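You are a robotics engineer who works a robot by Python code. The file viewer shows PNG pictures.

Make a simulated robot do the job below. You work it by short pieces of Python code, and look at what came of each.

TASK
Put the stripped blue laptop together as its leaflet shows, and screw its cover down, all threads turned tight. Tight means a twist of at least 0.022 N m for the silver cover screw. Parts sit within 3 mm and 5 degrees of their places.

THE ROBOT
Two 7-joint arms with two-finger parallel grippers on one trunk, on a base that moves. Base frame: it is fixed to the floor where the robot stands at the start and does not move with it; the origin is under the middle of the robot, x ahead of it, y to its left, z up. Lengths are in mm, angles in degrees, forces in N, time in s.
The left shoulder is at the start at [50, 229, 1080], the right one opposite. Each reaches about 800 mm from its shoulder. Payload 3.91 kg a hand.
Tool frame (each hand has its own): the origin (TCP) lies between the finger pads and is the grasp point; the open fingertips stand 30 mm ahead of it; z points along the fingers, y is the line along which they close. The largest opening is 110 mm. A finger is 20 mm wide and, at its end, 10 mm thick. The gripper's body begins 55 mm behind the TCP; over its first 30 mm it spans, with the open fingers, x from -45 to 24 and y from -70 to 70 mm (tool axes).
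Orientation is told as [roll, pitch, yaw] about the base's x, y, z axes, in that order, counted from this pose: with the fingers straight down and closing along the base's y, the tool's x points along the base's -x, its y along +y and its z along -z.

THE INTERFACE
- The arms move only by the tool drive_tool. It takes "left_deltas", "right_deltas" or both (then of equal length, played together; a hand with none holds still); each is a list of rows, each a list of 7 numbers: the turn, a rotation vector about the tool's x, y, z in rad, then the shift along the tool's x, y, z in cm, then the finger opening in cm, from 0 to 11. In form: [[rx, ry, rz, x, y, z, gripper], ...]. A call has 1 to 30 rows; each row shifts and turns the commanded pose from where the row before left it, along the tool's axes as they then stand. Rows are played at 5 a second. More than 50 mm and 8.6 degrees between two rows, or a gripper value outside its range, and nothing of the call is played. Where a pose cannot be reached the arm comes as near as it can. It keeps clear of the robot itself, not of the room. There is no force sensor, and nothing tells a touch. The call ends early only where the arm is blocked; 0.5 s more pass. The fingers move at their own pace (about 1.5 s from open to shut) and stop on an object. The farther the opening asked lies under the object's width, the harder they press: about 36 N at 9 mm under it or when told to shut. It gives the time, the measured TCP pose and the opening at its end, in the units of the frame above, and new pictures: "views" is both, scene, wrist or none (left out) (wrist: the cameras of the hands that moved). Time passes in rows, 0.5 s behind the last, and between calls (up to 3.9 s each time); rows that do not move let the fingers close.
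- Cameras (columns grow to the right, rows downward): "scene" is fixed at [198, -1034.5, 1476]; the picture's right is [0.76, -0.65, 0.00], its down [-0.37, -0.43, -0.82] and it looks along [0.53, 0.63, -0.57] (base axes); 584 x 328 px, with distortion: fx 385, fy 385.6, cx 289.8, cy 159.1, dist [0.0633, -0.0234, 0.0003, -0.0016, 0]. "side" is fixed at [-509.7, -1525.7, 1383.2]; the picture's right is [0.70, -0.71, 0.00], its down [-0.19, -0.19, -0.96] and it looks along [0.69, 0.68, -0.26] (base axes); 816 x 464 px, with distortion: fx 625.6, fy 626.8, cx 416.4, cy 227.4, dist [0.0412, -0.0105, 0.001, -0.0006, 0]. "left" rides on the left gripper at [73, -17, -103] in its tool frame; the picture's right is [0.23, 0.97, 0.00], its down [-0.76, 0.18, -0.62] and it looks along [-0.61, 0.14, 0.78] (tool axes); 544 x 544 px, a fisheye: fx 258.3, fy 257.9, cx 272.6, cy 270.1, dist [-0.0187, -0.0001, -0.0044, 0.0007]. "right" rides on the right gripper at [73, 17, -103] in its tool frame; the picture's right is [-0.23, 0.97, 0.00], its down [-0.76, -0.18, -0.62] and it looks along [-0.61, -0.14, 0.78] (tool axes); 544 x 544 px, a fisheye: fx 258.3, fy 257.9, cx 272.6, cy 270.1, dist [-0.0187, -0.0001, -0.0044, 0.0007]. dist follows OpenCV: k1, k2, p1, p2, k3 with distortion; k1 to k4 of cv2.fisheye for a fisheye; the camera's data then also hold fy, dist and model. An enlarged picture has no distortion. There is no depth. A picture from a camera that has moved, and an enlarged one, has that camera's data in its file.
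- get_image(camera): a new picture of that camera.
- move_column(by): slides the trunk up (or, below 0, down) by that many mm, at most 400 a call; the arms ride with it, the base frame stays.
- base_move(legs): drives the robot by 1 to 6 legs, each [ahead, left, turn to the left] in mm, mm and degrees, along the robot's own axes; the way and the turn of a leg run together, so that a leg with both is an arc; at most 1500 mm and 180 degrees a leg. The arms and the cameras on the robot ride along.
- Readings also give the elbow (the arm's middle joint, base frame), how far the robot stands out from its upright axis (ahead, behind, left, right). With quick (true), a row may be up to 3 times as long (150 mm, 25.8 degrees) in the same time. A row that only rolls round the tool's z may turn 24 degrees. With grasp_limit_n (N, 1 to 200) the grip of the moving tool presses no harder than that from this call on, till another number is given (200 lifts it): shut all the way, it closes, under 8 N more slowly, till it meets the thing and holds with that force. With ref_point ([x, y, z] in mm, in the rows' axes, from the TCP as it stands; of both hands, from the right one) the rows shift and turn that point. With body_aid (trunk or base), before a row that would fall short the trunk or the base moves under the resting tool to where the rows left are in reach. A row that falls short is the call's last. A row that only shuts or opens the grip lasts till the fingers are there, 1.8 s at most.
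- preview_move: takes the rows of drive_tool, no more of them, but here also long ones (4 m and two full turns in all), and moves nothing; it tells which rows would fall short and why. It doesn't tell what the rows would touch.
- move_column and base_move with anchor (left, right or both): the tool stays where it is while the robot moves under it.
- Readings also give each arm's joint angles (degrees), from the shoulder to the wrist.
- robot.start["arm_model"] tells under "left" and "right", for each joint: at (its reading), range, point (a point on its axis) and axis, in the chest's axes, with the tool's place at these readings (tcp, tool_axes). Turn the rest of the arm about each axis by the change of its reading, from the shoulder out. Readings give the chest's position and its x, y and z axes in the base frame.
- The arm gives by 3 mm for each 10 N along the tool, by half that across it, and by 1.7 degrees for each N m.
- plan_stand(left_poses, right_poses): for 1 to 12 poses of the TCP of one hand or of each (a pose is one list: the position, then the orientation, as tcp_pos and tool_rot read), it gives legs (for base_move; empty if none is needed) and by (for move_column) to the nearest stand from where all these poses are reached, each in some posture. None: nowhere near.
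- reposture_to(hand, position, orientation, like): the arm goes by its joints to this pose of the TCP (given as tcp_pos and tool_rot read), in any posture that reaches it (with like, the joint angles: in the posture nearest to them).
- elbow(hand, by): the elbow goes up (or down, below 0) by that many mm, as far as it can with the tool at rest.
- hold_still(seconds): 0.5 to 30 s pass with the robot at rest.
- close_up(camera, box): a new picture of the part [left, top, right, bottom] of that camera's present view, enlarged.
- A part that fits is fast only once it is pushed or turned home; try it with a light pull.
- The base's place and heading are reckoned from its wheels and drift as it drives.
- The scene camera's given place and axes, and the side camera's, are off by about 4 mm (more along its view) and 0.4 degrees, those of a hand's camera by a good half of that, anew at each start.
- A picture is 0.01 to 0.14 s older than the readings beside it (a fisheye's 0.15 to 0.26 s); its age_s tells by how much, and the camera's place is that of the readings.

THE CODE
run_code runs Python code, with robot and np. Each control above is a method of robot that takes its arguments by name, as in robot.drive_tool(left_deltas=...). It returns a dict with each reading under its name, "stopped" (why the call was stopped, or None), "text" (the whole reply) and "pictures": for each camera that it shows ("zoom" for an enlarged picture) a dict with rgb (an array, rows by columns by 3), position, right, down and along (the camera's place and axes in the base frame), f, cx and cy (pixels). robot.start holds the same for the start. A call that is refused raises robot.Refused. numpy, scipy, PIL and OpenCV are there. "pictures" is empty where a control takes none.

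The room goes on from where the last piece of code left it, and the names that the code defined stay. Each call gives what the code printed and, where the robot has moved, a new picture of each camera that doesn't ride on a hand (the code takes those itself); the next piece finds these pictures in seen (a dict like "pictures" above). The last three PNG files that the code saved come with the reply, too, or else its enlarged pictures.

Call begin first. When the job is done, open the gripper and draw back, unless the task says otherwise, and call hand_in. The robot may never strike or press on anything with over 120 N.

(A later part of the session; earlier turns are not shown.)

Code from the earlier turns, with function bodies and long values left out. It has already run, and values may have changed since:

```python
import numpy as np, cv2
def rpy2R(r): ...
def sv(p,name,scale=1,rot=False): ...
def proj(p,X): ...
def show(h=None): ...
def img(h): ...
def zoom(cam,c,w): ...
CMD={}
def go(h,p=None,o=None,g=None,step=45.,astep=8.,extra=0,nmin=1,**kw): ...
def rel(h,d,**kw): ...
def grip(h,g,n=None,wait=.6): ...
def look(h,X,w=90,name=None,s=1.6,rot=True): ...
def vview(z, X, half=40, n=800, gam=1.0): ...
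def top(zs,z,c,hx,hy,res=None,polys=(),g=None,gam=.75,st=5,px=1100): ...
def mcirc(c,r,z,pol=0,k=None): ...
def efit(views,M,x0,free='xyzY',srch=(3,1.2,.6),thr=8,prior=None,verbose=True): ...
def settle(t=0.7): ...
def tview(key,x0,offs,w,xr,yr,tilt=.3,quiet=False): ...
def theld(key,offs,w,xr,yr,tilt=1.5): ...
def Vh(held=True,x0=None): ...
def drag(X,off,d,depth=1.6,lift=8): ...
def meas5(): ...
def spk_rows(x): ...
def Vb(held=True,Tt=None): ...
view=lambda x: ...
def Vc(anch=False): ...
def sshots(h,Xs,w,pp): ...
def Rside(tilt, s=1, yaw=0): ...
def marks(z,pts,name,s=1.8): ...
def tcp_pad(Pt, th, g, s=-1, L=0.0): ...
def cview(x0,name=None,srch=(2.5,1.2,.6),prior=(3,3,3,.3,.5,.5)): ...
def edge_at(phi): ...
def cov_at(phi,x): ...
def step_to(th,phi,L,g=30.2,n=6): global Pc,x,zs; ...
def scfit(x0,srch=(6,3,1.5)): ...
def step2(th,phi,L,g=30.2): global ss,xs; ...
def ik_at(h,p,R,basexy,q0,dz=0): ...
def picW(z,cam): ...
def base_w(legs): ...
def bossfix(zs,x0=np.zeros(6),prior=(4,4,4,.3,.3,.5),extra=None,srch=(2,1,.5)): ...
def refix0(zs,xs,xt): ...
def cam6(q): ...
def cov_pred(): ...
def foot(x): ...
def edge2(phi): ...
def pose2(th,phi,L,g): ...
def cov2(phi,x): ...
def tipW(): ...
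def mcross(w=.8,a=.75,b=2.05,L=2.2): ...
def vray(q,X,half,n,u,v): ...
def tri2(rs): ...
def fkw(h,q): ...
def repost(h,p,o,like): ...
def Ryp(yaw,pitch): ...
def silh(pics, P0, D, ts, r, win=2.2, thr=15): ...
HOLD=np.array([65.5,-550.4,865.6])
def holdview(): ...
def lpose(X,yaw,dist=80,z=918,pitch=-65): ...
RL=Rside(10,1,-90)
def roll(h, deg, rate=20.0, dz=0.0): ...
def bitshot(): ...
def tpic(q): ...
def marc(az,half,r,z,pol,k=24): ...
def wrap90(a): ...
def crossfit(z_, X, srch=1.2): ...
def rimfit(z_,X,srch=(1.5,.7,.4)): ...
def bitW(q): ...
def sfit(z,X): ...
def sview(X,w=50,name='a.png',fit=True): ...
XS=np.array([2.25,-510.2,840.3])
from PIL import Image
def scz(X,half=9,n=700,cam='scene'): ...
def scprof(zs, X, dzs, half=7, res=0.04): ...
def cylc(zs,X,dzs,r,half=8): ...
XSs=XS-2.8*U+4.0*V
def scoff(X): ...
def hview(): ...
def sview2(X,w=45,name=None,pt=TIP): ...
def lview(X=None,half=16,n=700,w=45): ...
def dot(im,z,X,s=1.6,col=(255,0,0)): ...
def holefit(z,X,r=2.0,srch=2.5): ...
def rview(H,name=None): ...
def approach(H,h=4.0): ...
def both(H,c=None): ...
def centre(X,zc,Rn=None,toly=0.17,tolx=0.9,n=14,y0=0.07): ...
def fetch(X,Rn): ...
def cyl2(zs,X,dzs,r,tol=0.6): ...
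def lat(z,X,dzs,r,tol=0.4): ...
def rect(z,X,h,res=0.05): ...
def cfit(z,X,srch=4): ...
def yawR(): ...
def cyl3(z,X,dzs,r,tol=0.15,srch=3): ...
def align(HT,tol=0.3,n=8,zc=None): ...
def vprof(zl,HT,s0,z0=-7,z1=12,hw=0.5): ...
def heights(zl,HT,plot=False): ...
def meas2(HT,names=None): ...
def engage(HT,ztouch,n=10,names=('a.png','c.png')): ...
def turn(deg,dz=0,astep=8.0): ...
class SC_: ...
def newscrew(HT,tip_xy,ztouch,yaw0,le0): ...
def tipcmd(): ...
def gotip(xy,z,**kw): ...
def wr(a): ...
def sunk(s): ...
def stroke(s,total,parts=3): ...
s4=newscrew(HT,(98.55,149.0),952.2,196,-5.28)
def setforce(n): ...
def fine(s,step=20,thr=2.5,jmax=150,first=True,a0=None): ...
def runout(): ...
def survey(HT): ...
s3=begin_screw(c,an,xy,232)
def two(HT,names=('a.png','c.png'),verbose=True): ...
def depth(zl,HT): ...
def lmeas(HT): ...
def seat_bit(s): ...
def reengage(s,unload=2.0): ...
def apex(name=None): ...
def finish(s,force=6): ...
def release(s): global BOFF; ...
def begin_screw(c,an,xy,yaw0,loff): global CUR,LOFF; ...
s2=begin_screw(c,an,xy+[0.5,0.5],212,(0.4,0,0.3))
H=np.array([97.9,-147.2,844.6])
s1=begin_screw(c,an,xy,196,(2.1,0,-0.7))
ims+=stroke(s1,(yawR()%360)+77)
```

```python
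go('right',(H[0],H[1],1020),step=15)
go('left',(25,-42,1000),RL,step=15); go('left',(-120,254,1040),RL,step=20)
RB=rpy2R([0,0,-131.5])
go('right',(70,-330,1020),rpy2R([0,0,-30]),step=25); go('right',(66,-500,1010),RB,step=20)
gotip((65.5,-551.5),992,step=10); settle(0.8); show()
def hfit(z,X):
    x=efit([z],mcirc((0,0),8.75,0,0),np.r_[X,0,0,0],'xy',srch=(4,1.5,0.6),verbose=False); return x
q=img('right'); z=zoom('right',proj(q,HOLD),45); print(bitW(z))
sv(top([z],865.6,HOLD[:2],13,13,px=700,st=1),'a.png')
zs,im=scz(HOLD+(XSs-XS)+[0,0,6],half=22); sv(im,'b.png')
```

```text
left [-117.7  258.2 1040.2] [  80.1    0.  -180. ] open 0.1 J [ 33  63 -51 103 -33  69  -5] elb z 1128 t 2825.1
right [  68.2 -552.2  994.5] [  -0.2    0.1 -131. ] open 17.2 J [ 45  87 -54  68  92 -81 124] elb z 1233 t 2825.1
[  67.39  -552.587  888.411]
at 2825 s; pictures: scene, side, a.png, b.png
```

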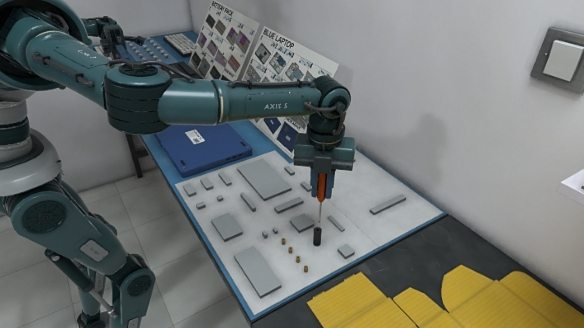

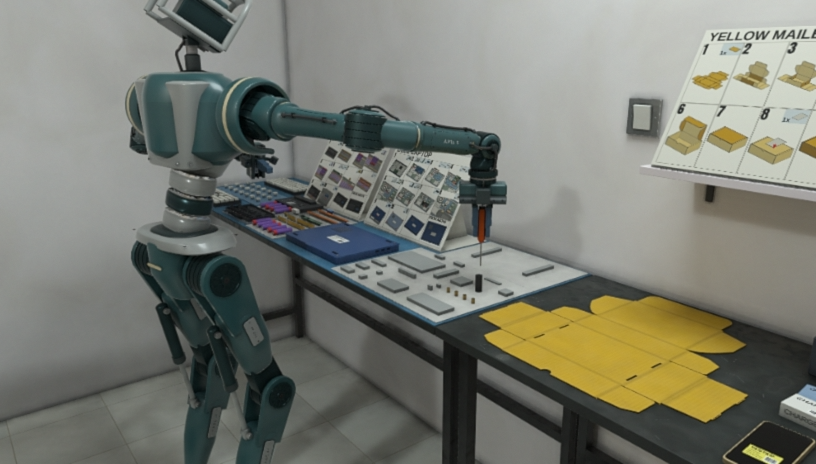

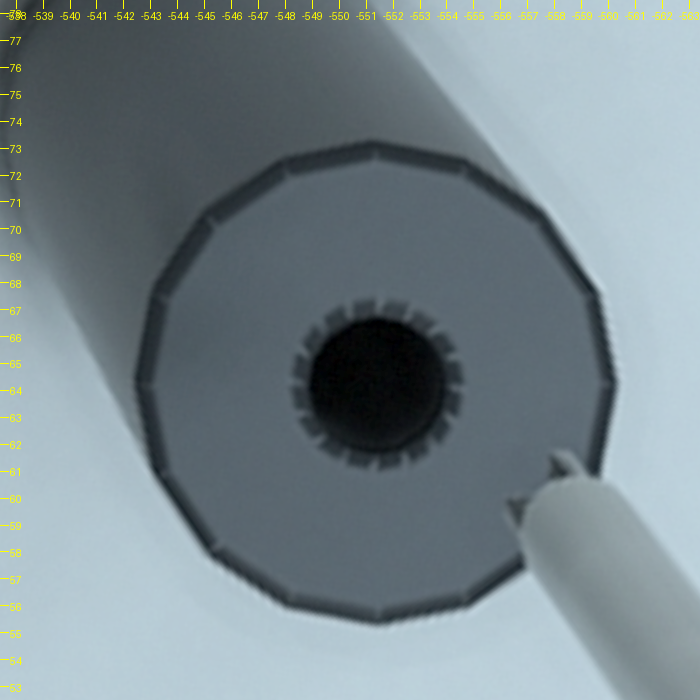

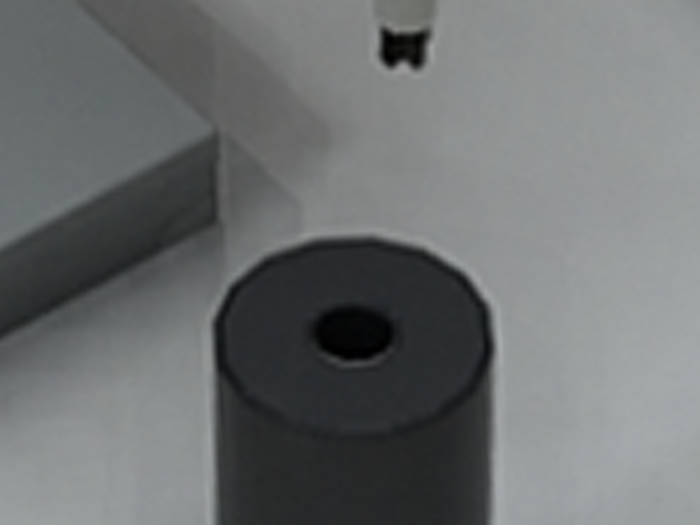

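```python
rel('right',(-3.1,1.2,0)); rel('right',(0,0,-20.5),step=5); settle(0.8)
def hv():
    q=img('right'); z=zoom('right',proj(q,HOLD),45); print('bit',bitW(z).round(2),'cmd',CMD['right'][0].round(2))
    sv(top([z],865.6,bitW(z)[:2],10,10,px=640,st=1),'a.png')
    zs,im=scz(HOLD+(XSs-XS),half=12); sv(im,'b.png')
hv()
```

```text
bit [  64.31 -547.52  868.71] cmd [  62.88 -549.75  971.5 ]
at 2828 s; pictures: scene, side, a.png, b.png
```

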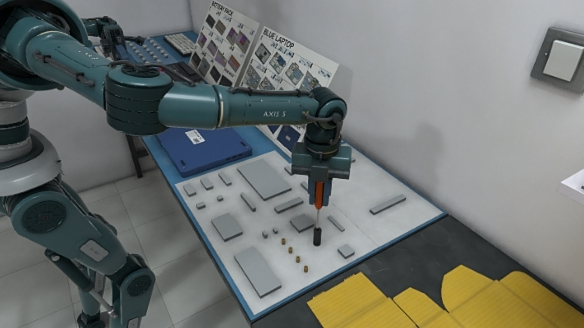

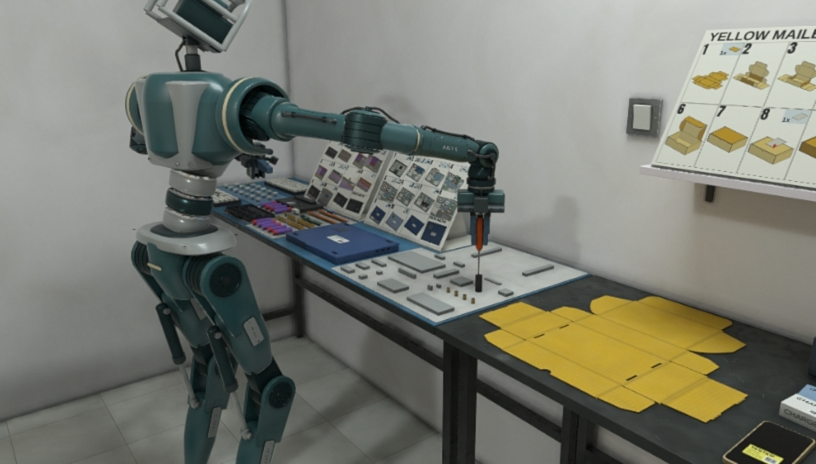

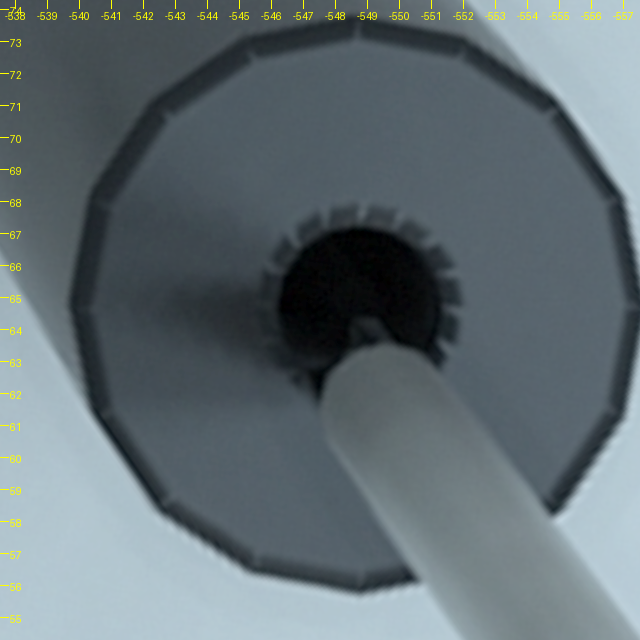

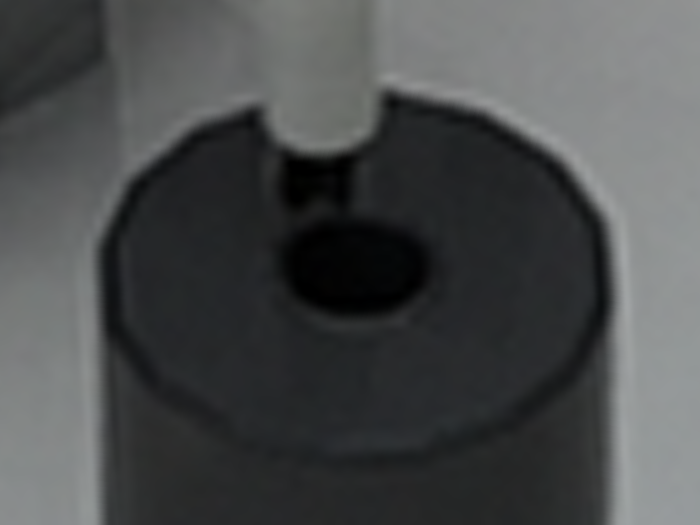

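```python
rel('right',(0.35,-1.05,0)); rel('right',(0,0,-2.3),step=1); settle(0.8); hv()
```

```text
bit [  66.2  -550.51  866.21] cmd [  63.23 -550.8   969.2 ]
at 2830 s; pictures: scene, side, a.png, b.png
```

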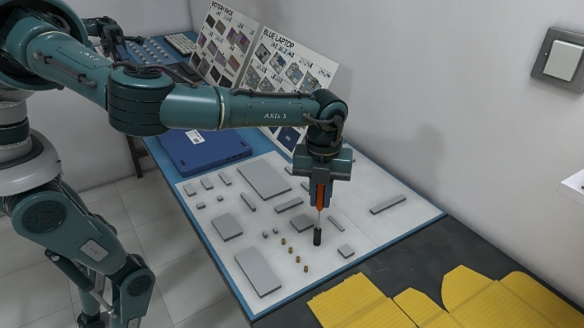

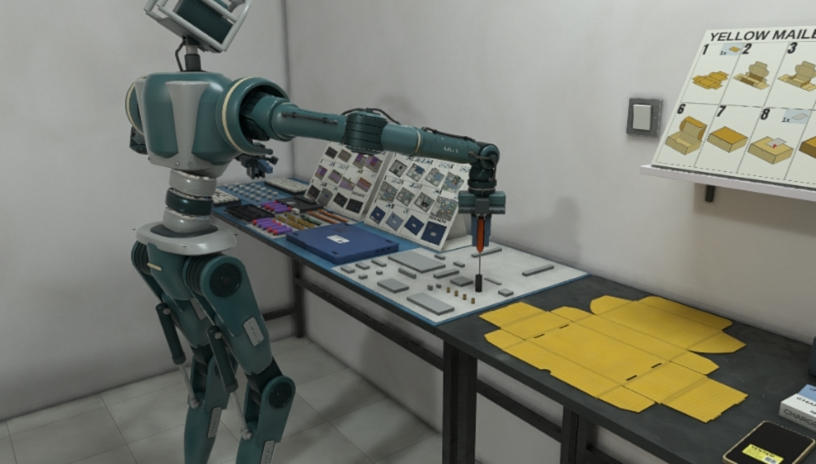

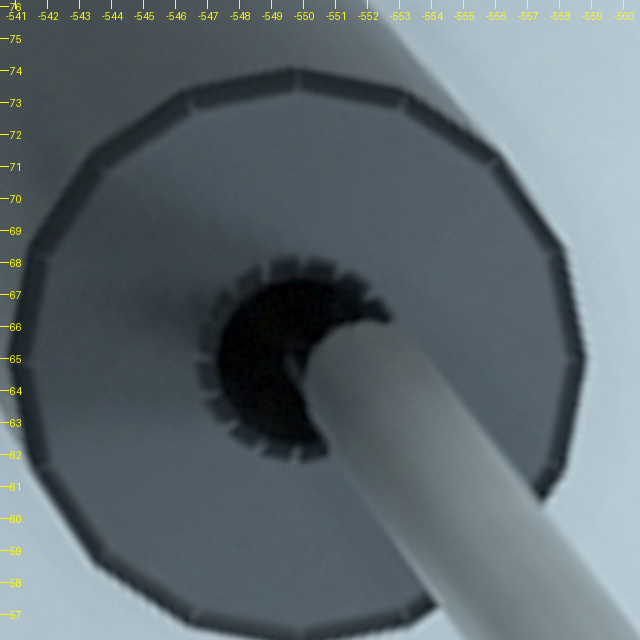

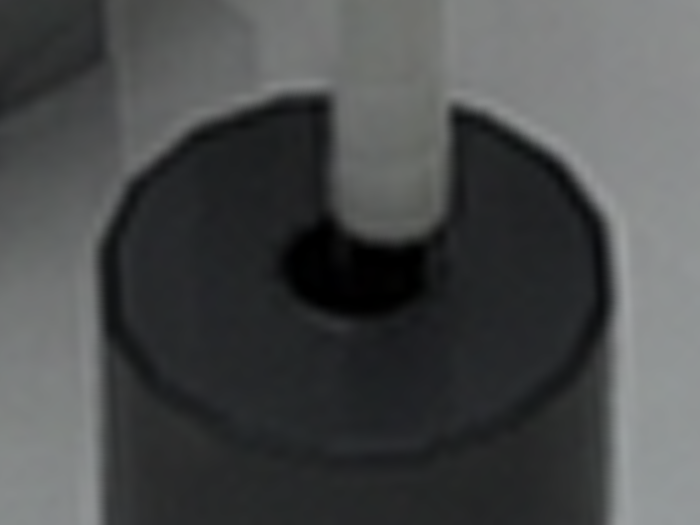

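```python
rel('right',(-0.55,0.5,0)); settle(0.5); rel('right',(0,0,-2.5),step=0.7); settle(0.8); hv(); show('right')
```

```text
bit [  64.81 -549.79  864.08] cmd [  62.68 -550.3   966.7 ]
right [  64.2 -550.6  968.8] [  -0.2    0.1 -131. ] open 17.2 J [ 42  87 -56  68  93 -76 124] elb z 1232 t 2833.4
at 2833 s; pictures: scene, side, a.png, b.png
```

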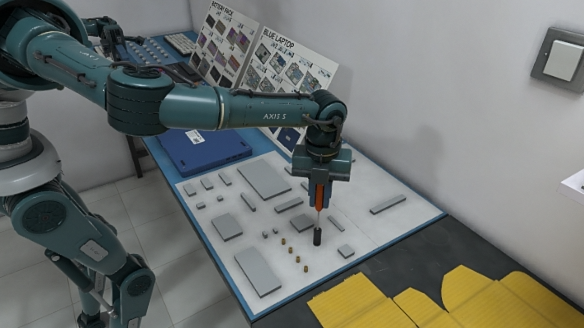

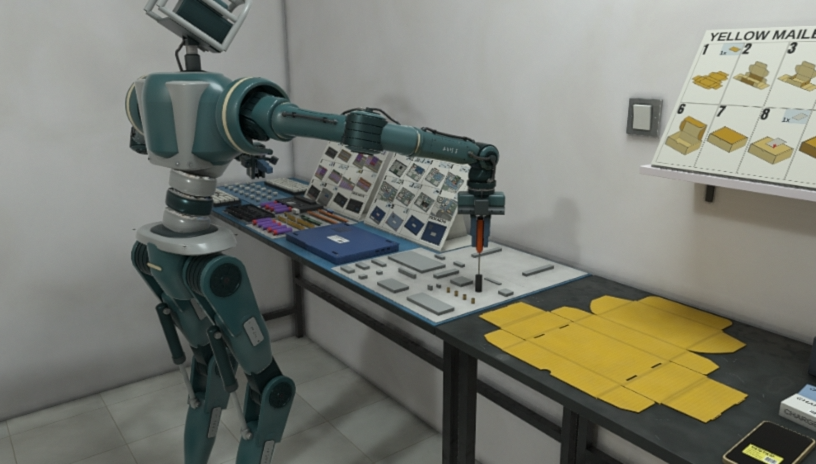

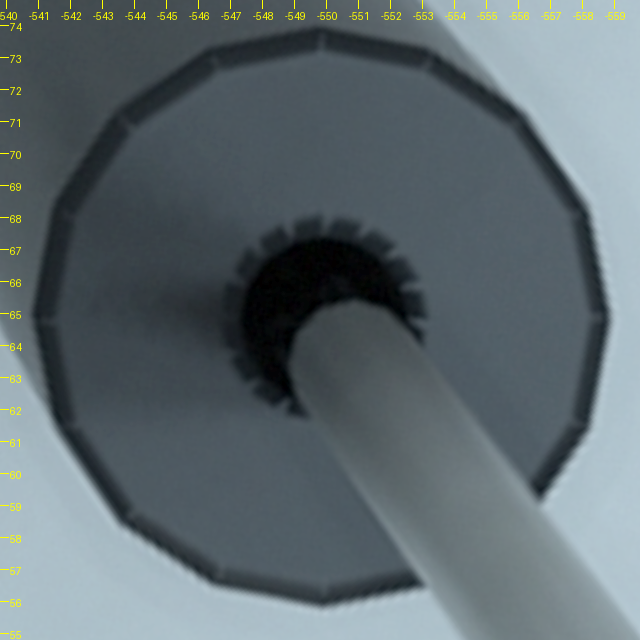

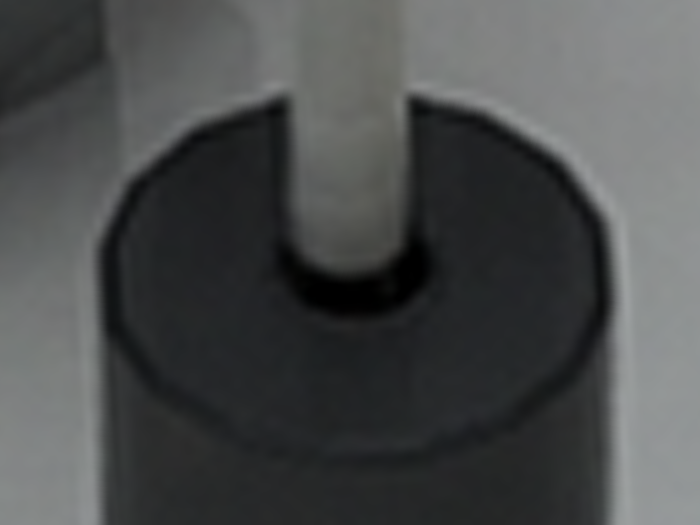

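```python
rel('right',(0.5,0.35,0)); rel('right',(0,0,-4.5),step=0.7); settle(0.8); hv(); show('right')
```

```text
bit [  66.69 -550.84  860.56] cmd [  63.18 -549.95  962.2 ]
right [  65.1 -550.7  963.8] [  -0.2    0.1 -131. ] open 17.2 J [ 42  86 -56  67  93 -76 124] elb z 1226 t 2836.2
at 2836 s; pictures: scene, side, a.png, b.png
```

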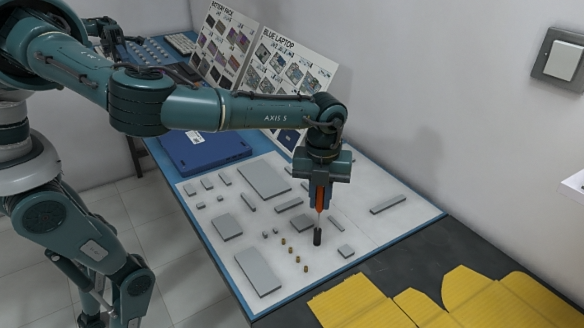

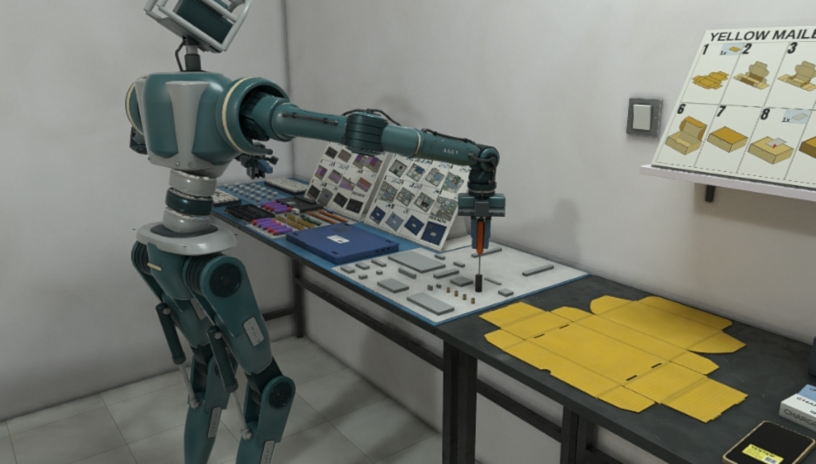

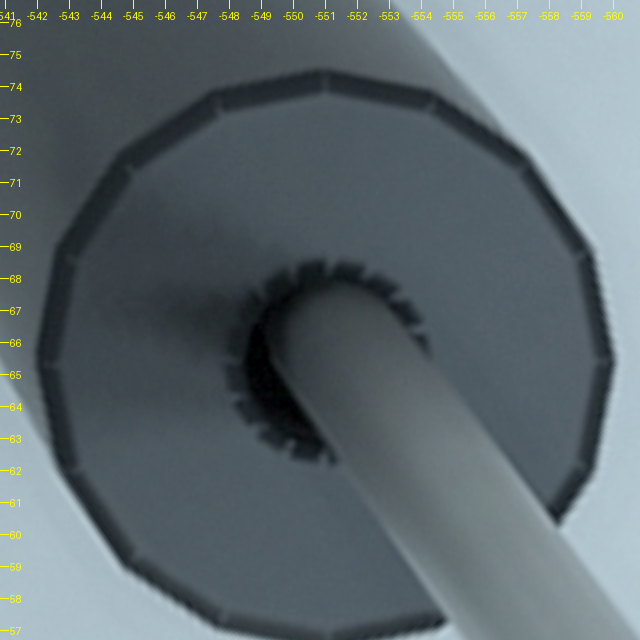

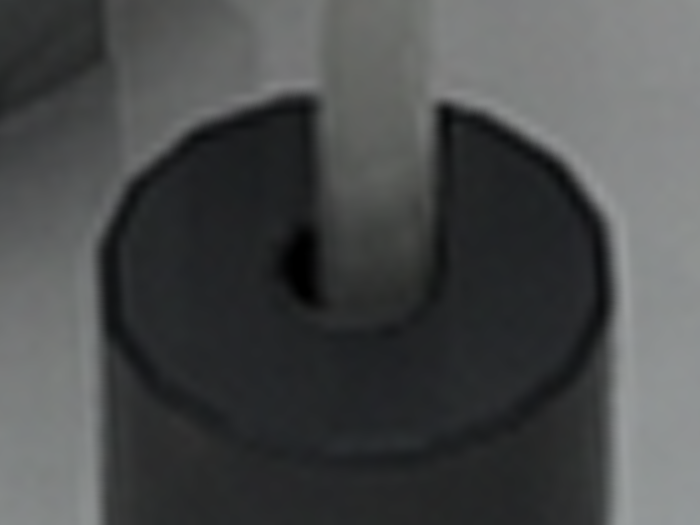

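```python
rel('right',(-0.5,0.3,1.0)); settle(0.5); rel('right',(0,0,-4),step=0.7); settle(0.8); hv(); show('right')
```

```text
bit [  65.63 -550.17  855.74] cmd [  62.68 -549.65  959.2 ]
right [  66.  -551.4  960.8] [  -0.2    0.1 -131. ] open 17.2 J [ 41  86 -56  67  93 -75 124] elb z 1225 t 2839.4
at 2839 s; pictures: scene, side, a.png, b.png
```

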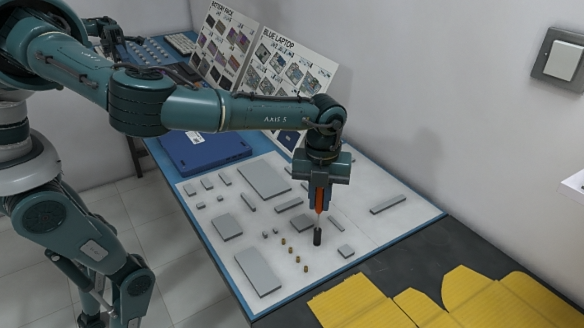

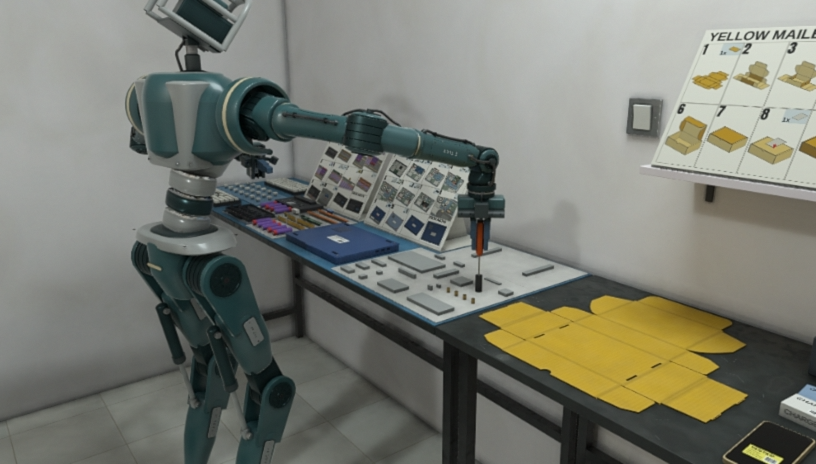

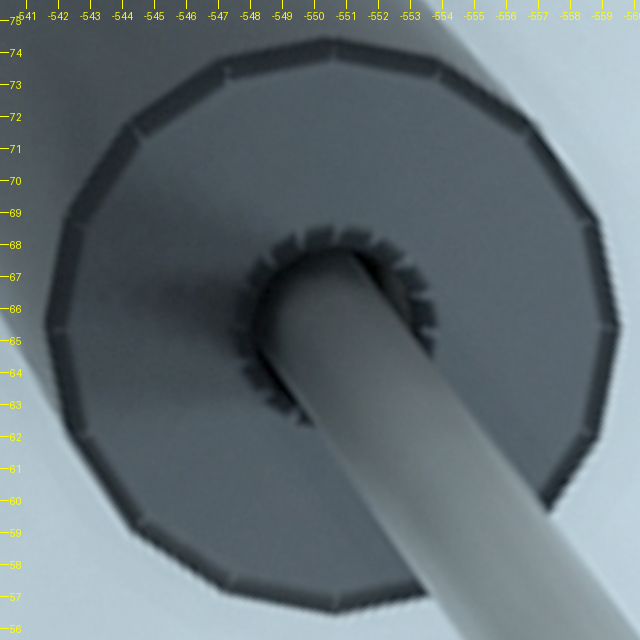

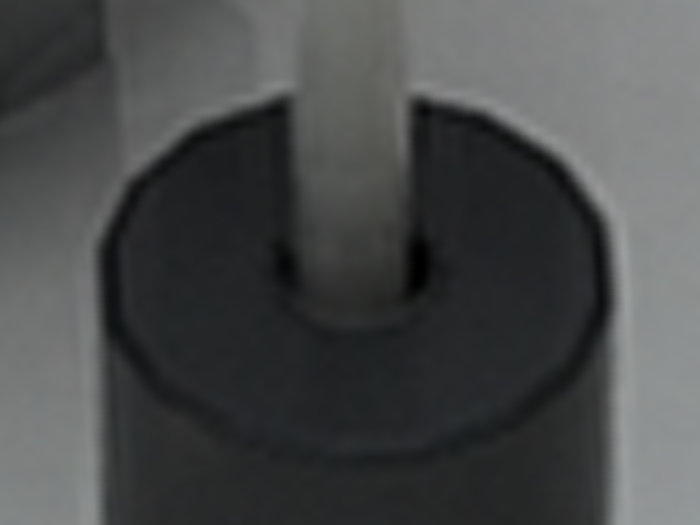

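```python
rel('right',(0,0,-17),step=3); settle(0.5); show('right')
go('right',np.r_[CMD['right'][0][:2],927.3],step=2.5); settle(0.6); show('right')
grip('right',24,wait=0.9); grip('right',42,wait=0.8)
rel('right',(0,0,105),step=12); settle(0.7); show('right')
zs,im=scz(HOLD+(XSs-XS)+[0,0,40],half=95,n=800); sv(im,'b.png')
q=img('right'); z=zoom('right',proj(q,(67,-551,950)),110); sv(z['rgb'],'a.png')
```

```text
right [  66.2 -550.1  944.7] [  -0.2    0.1 -131. ] open 17.2 J [ 40  85 -57  66  94 -73 124] elb z 1219 t 2841.6
right [  65.6 -549.7  930.3] [  -0.2    0.1 -131. ] open 17.2 J [ 39  84 -57  65  94 -71 124] elb z 1215 t 2843.8
right [  64.7 -548.5 1033.6] [  -0.2    0.1 -131. ] open 42.4 J [ 46  90 -50  70  91 -86 125] elb z 1243 t 2849.8
at 2850 s; pictures: scene, side, b.png, a.png
```

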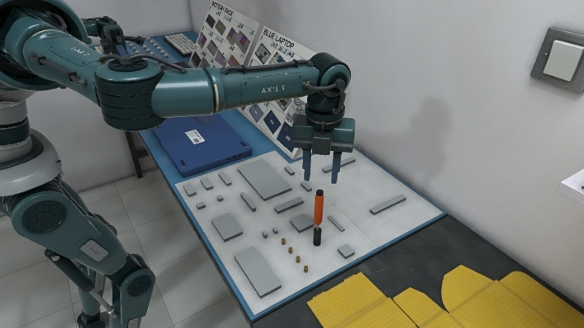

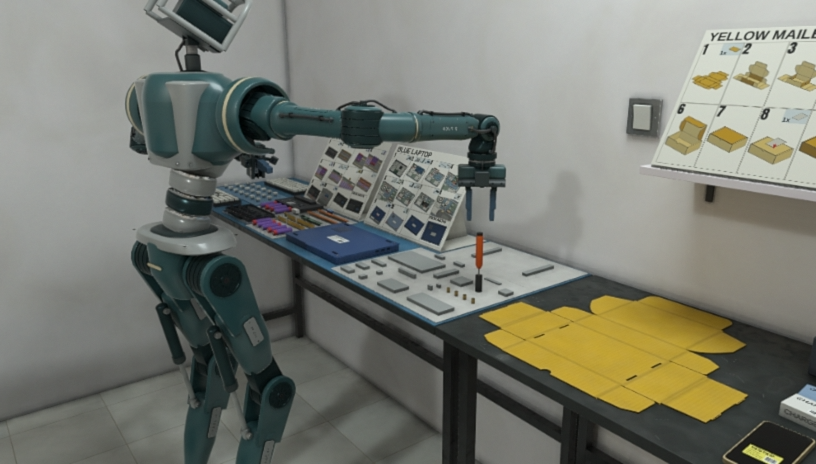

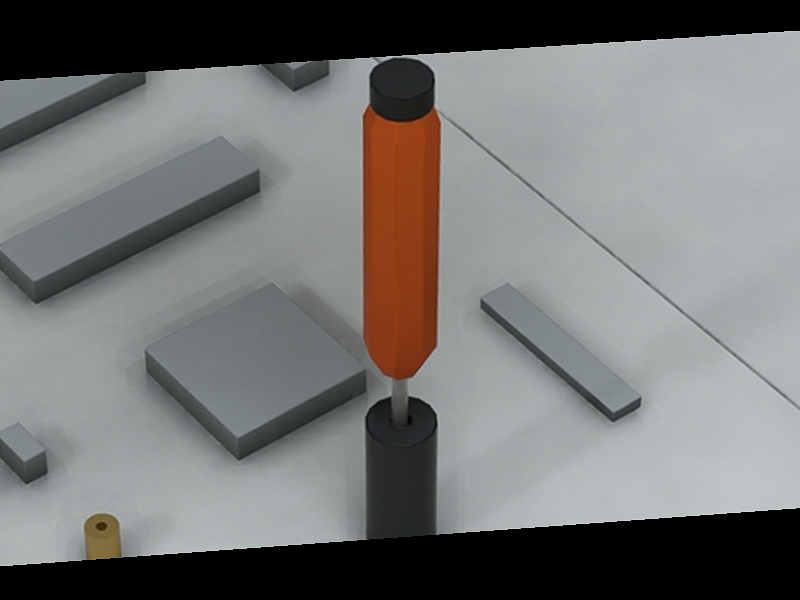

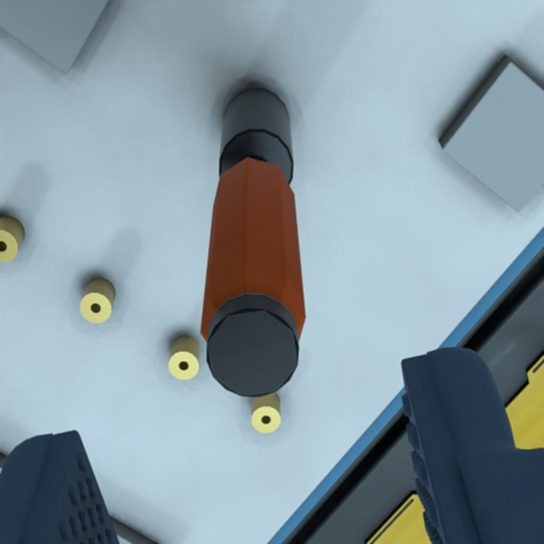

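```python
go('right',(40,-400,1060),rpy2R([0,0,0]),g=60,step=25); go('right',(60,-60,1060),step=25); settle(0.8); show()
q=img('right'); ims=[]
for (x,y),s in [((97.5,150.3),s4),((97.5,-145.5),s1),((-98.5,150),s3),((-98,-145.5),s2)]:
    X=np.array([x,y,847.15])
    try:
        z=zoom('right',proj(q,X),45); c,an,mx=cfit(z,X,5); print(c.round(1),an,round(mx),getattr(s,'an0',-34.5))
        ims.append(cv2.resize(np.array(vview(z,c,14,500)),(500,375)))
    except Exception as e: print(e); ims.append(np.zeros((375,500,3),np.uint8))
Image.fromarray(np.vstack([np.hstack(ims[:2]),np.hstack(ims[2:])])).save('a.png')
Image.fromarray(q['rgb']).resize((900,900),Image.BICUBIC).save('b.png')
look('side',np.array([200,-30,920.]),200,'c',1.7)
```

```text
left [-117.7  258.2 1040.2] [  80.1    0.  -180. ] open 0.1 J [ 33  63 -51 103 -33  69  -5] elb z 1128 t 2858.9
right [  57.9  -60.4 1062.3] [-0.1 -0.2  0.6] open 60.4 J [  76   41  -70  104   82 -102   72] elb z 1194 t 2858.9
[ 97.3 151.1 847.2] -35.0 56 -34.5
[  97.8 -144.9  847.2] 20.0 113 21.0
[-98.7 150.7 847.2] -25.0 46 -24.5
[ -98.2 -145.2  847.2] 38.0 97 38.5
at 2859 s; pictures: scene, side, a.png, b.png, c.png
```

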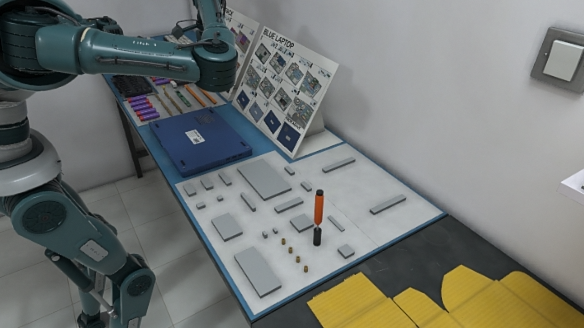

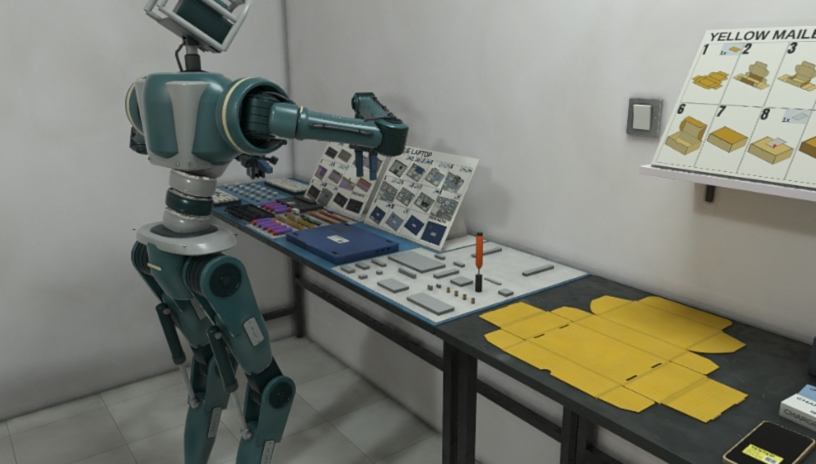

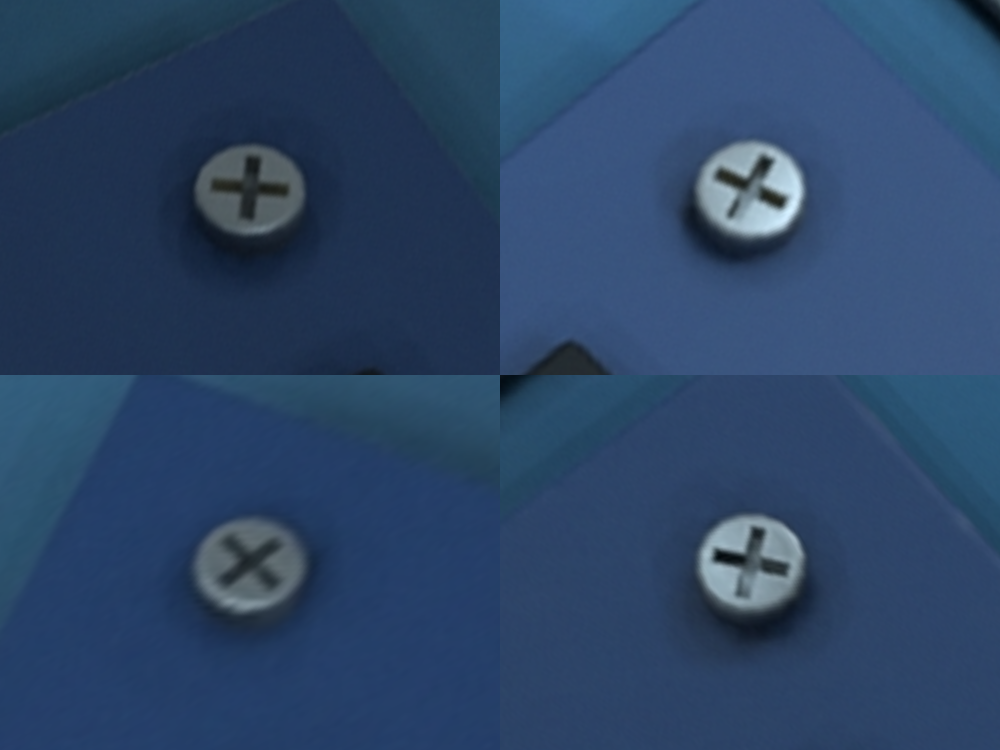

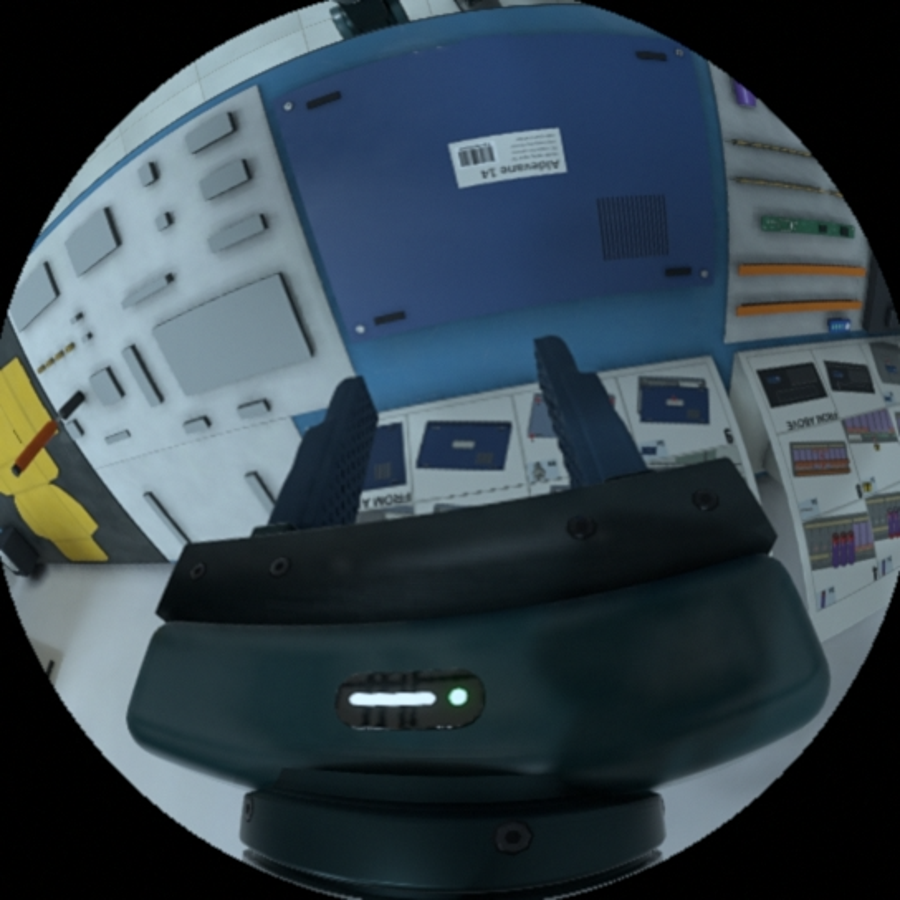

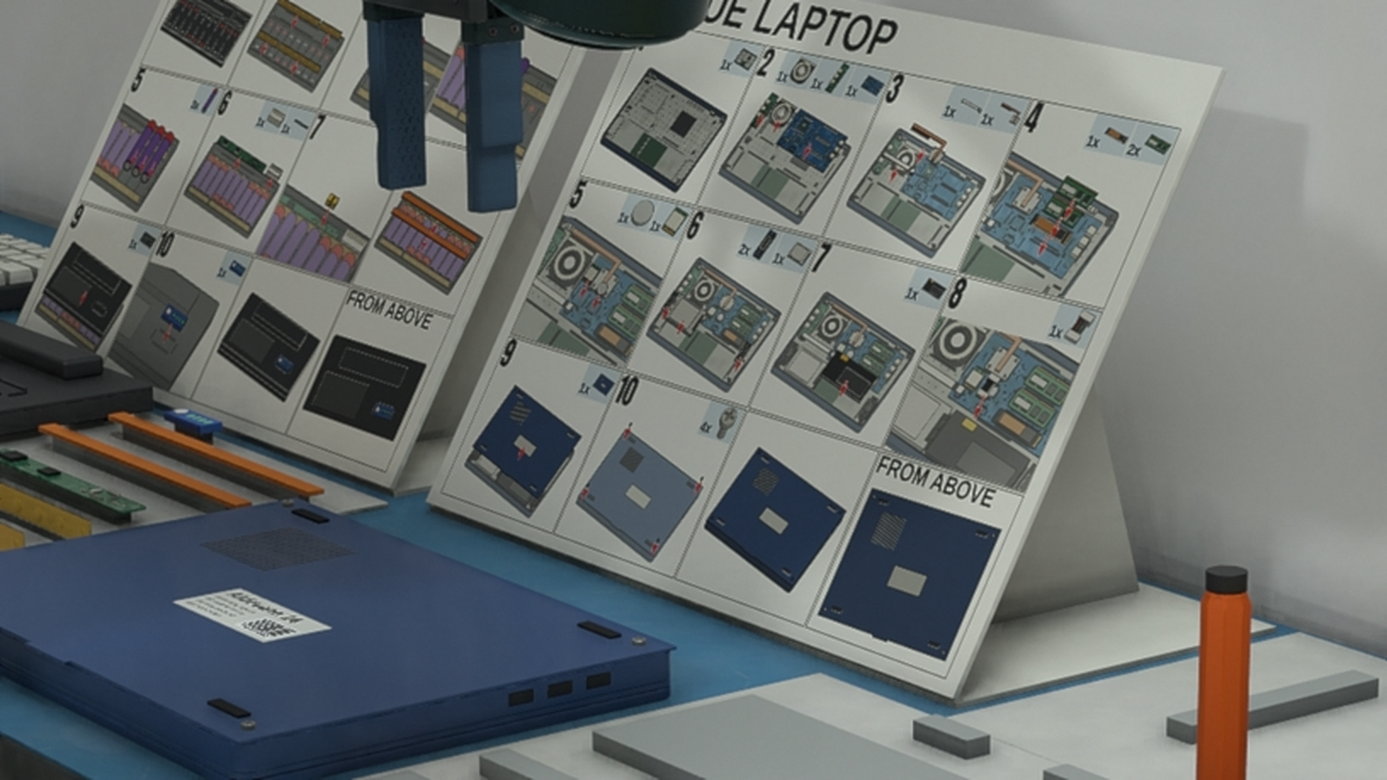

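```python
go('right',(-40,-350,1070),step=25)
grip('right',100,200,wait=0.5)
go('left',(-150,280,1080),RL,step=20); grip('left',100,wait=1.2); settle(1.0); show()
```

```text
left [-148.5  283.1 1080. ] [  80.1    0.  -180. ] open 100.1 J [ 31  74 -47 109 -26  71  -6] elb z 1165 t 2869.1
right [ -38.4 -349.7 1073.6] [ 0.  -0.2  0.5] open 100.5 J [ 67 102 -67 124  94 -88  36] elb z 1270 t 2869.1
at 2869 s; pictures: scene, side
```

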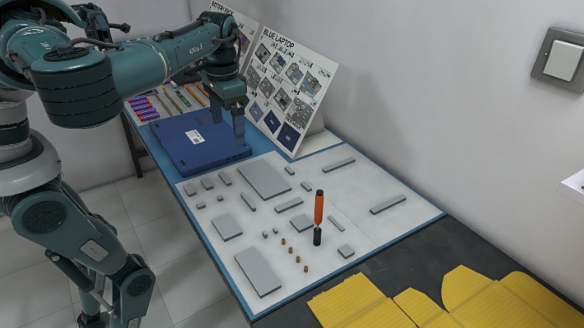

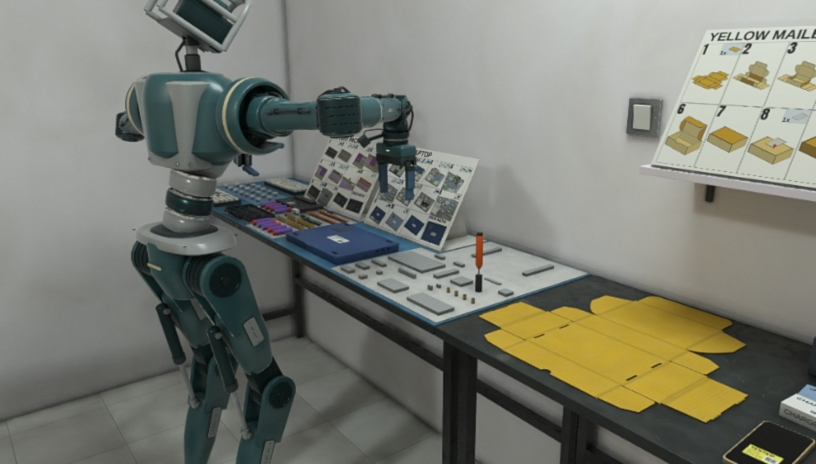

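Request:
hand_in()

```text
Handed in.
```

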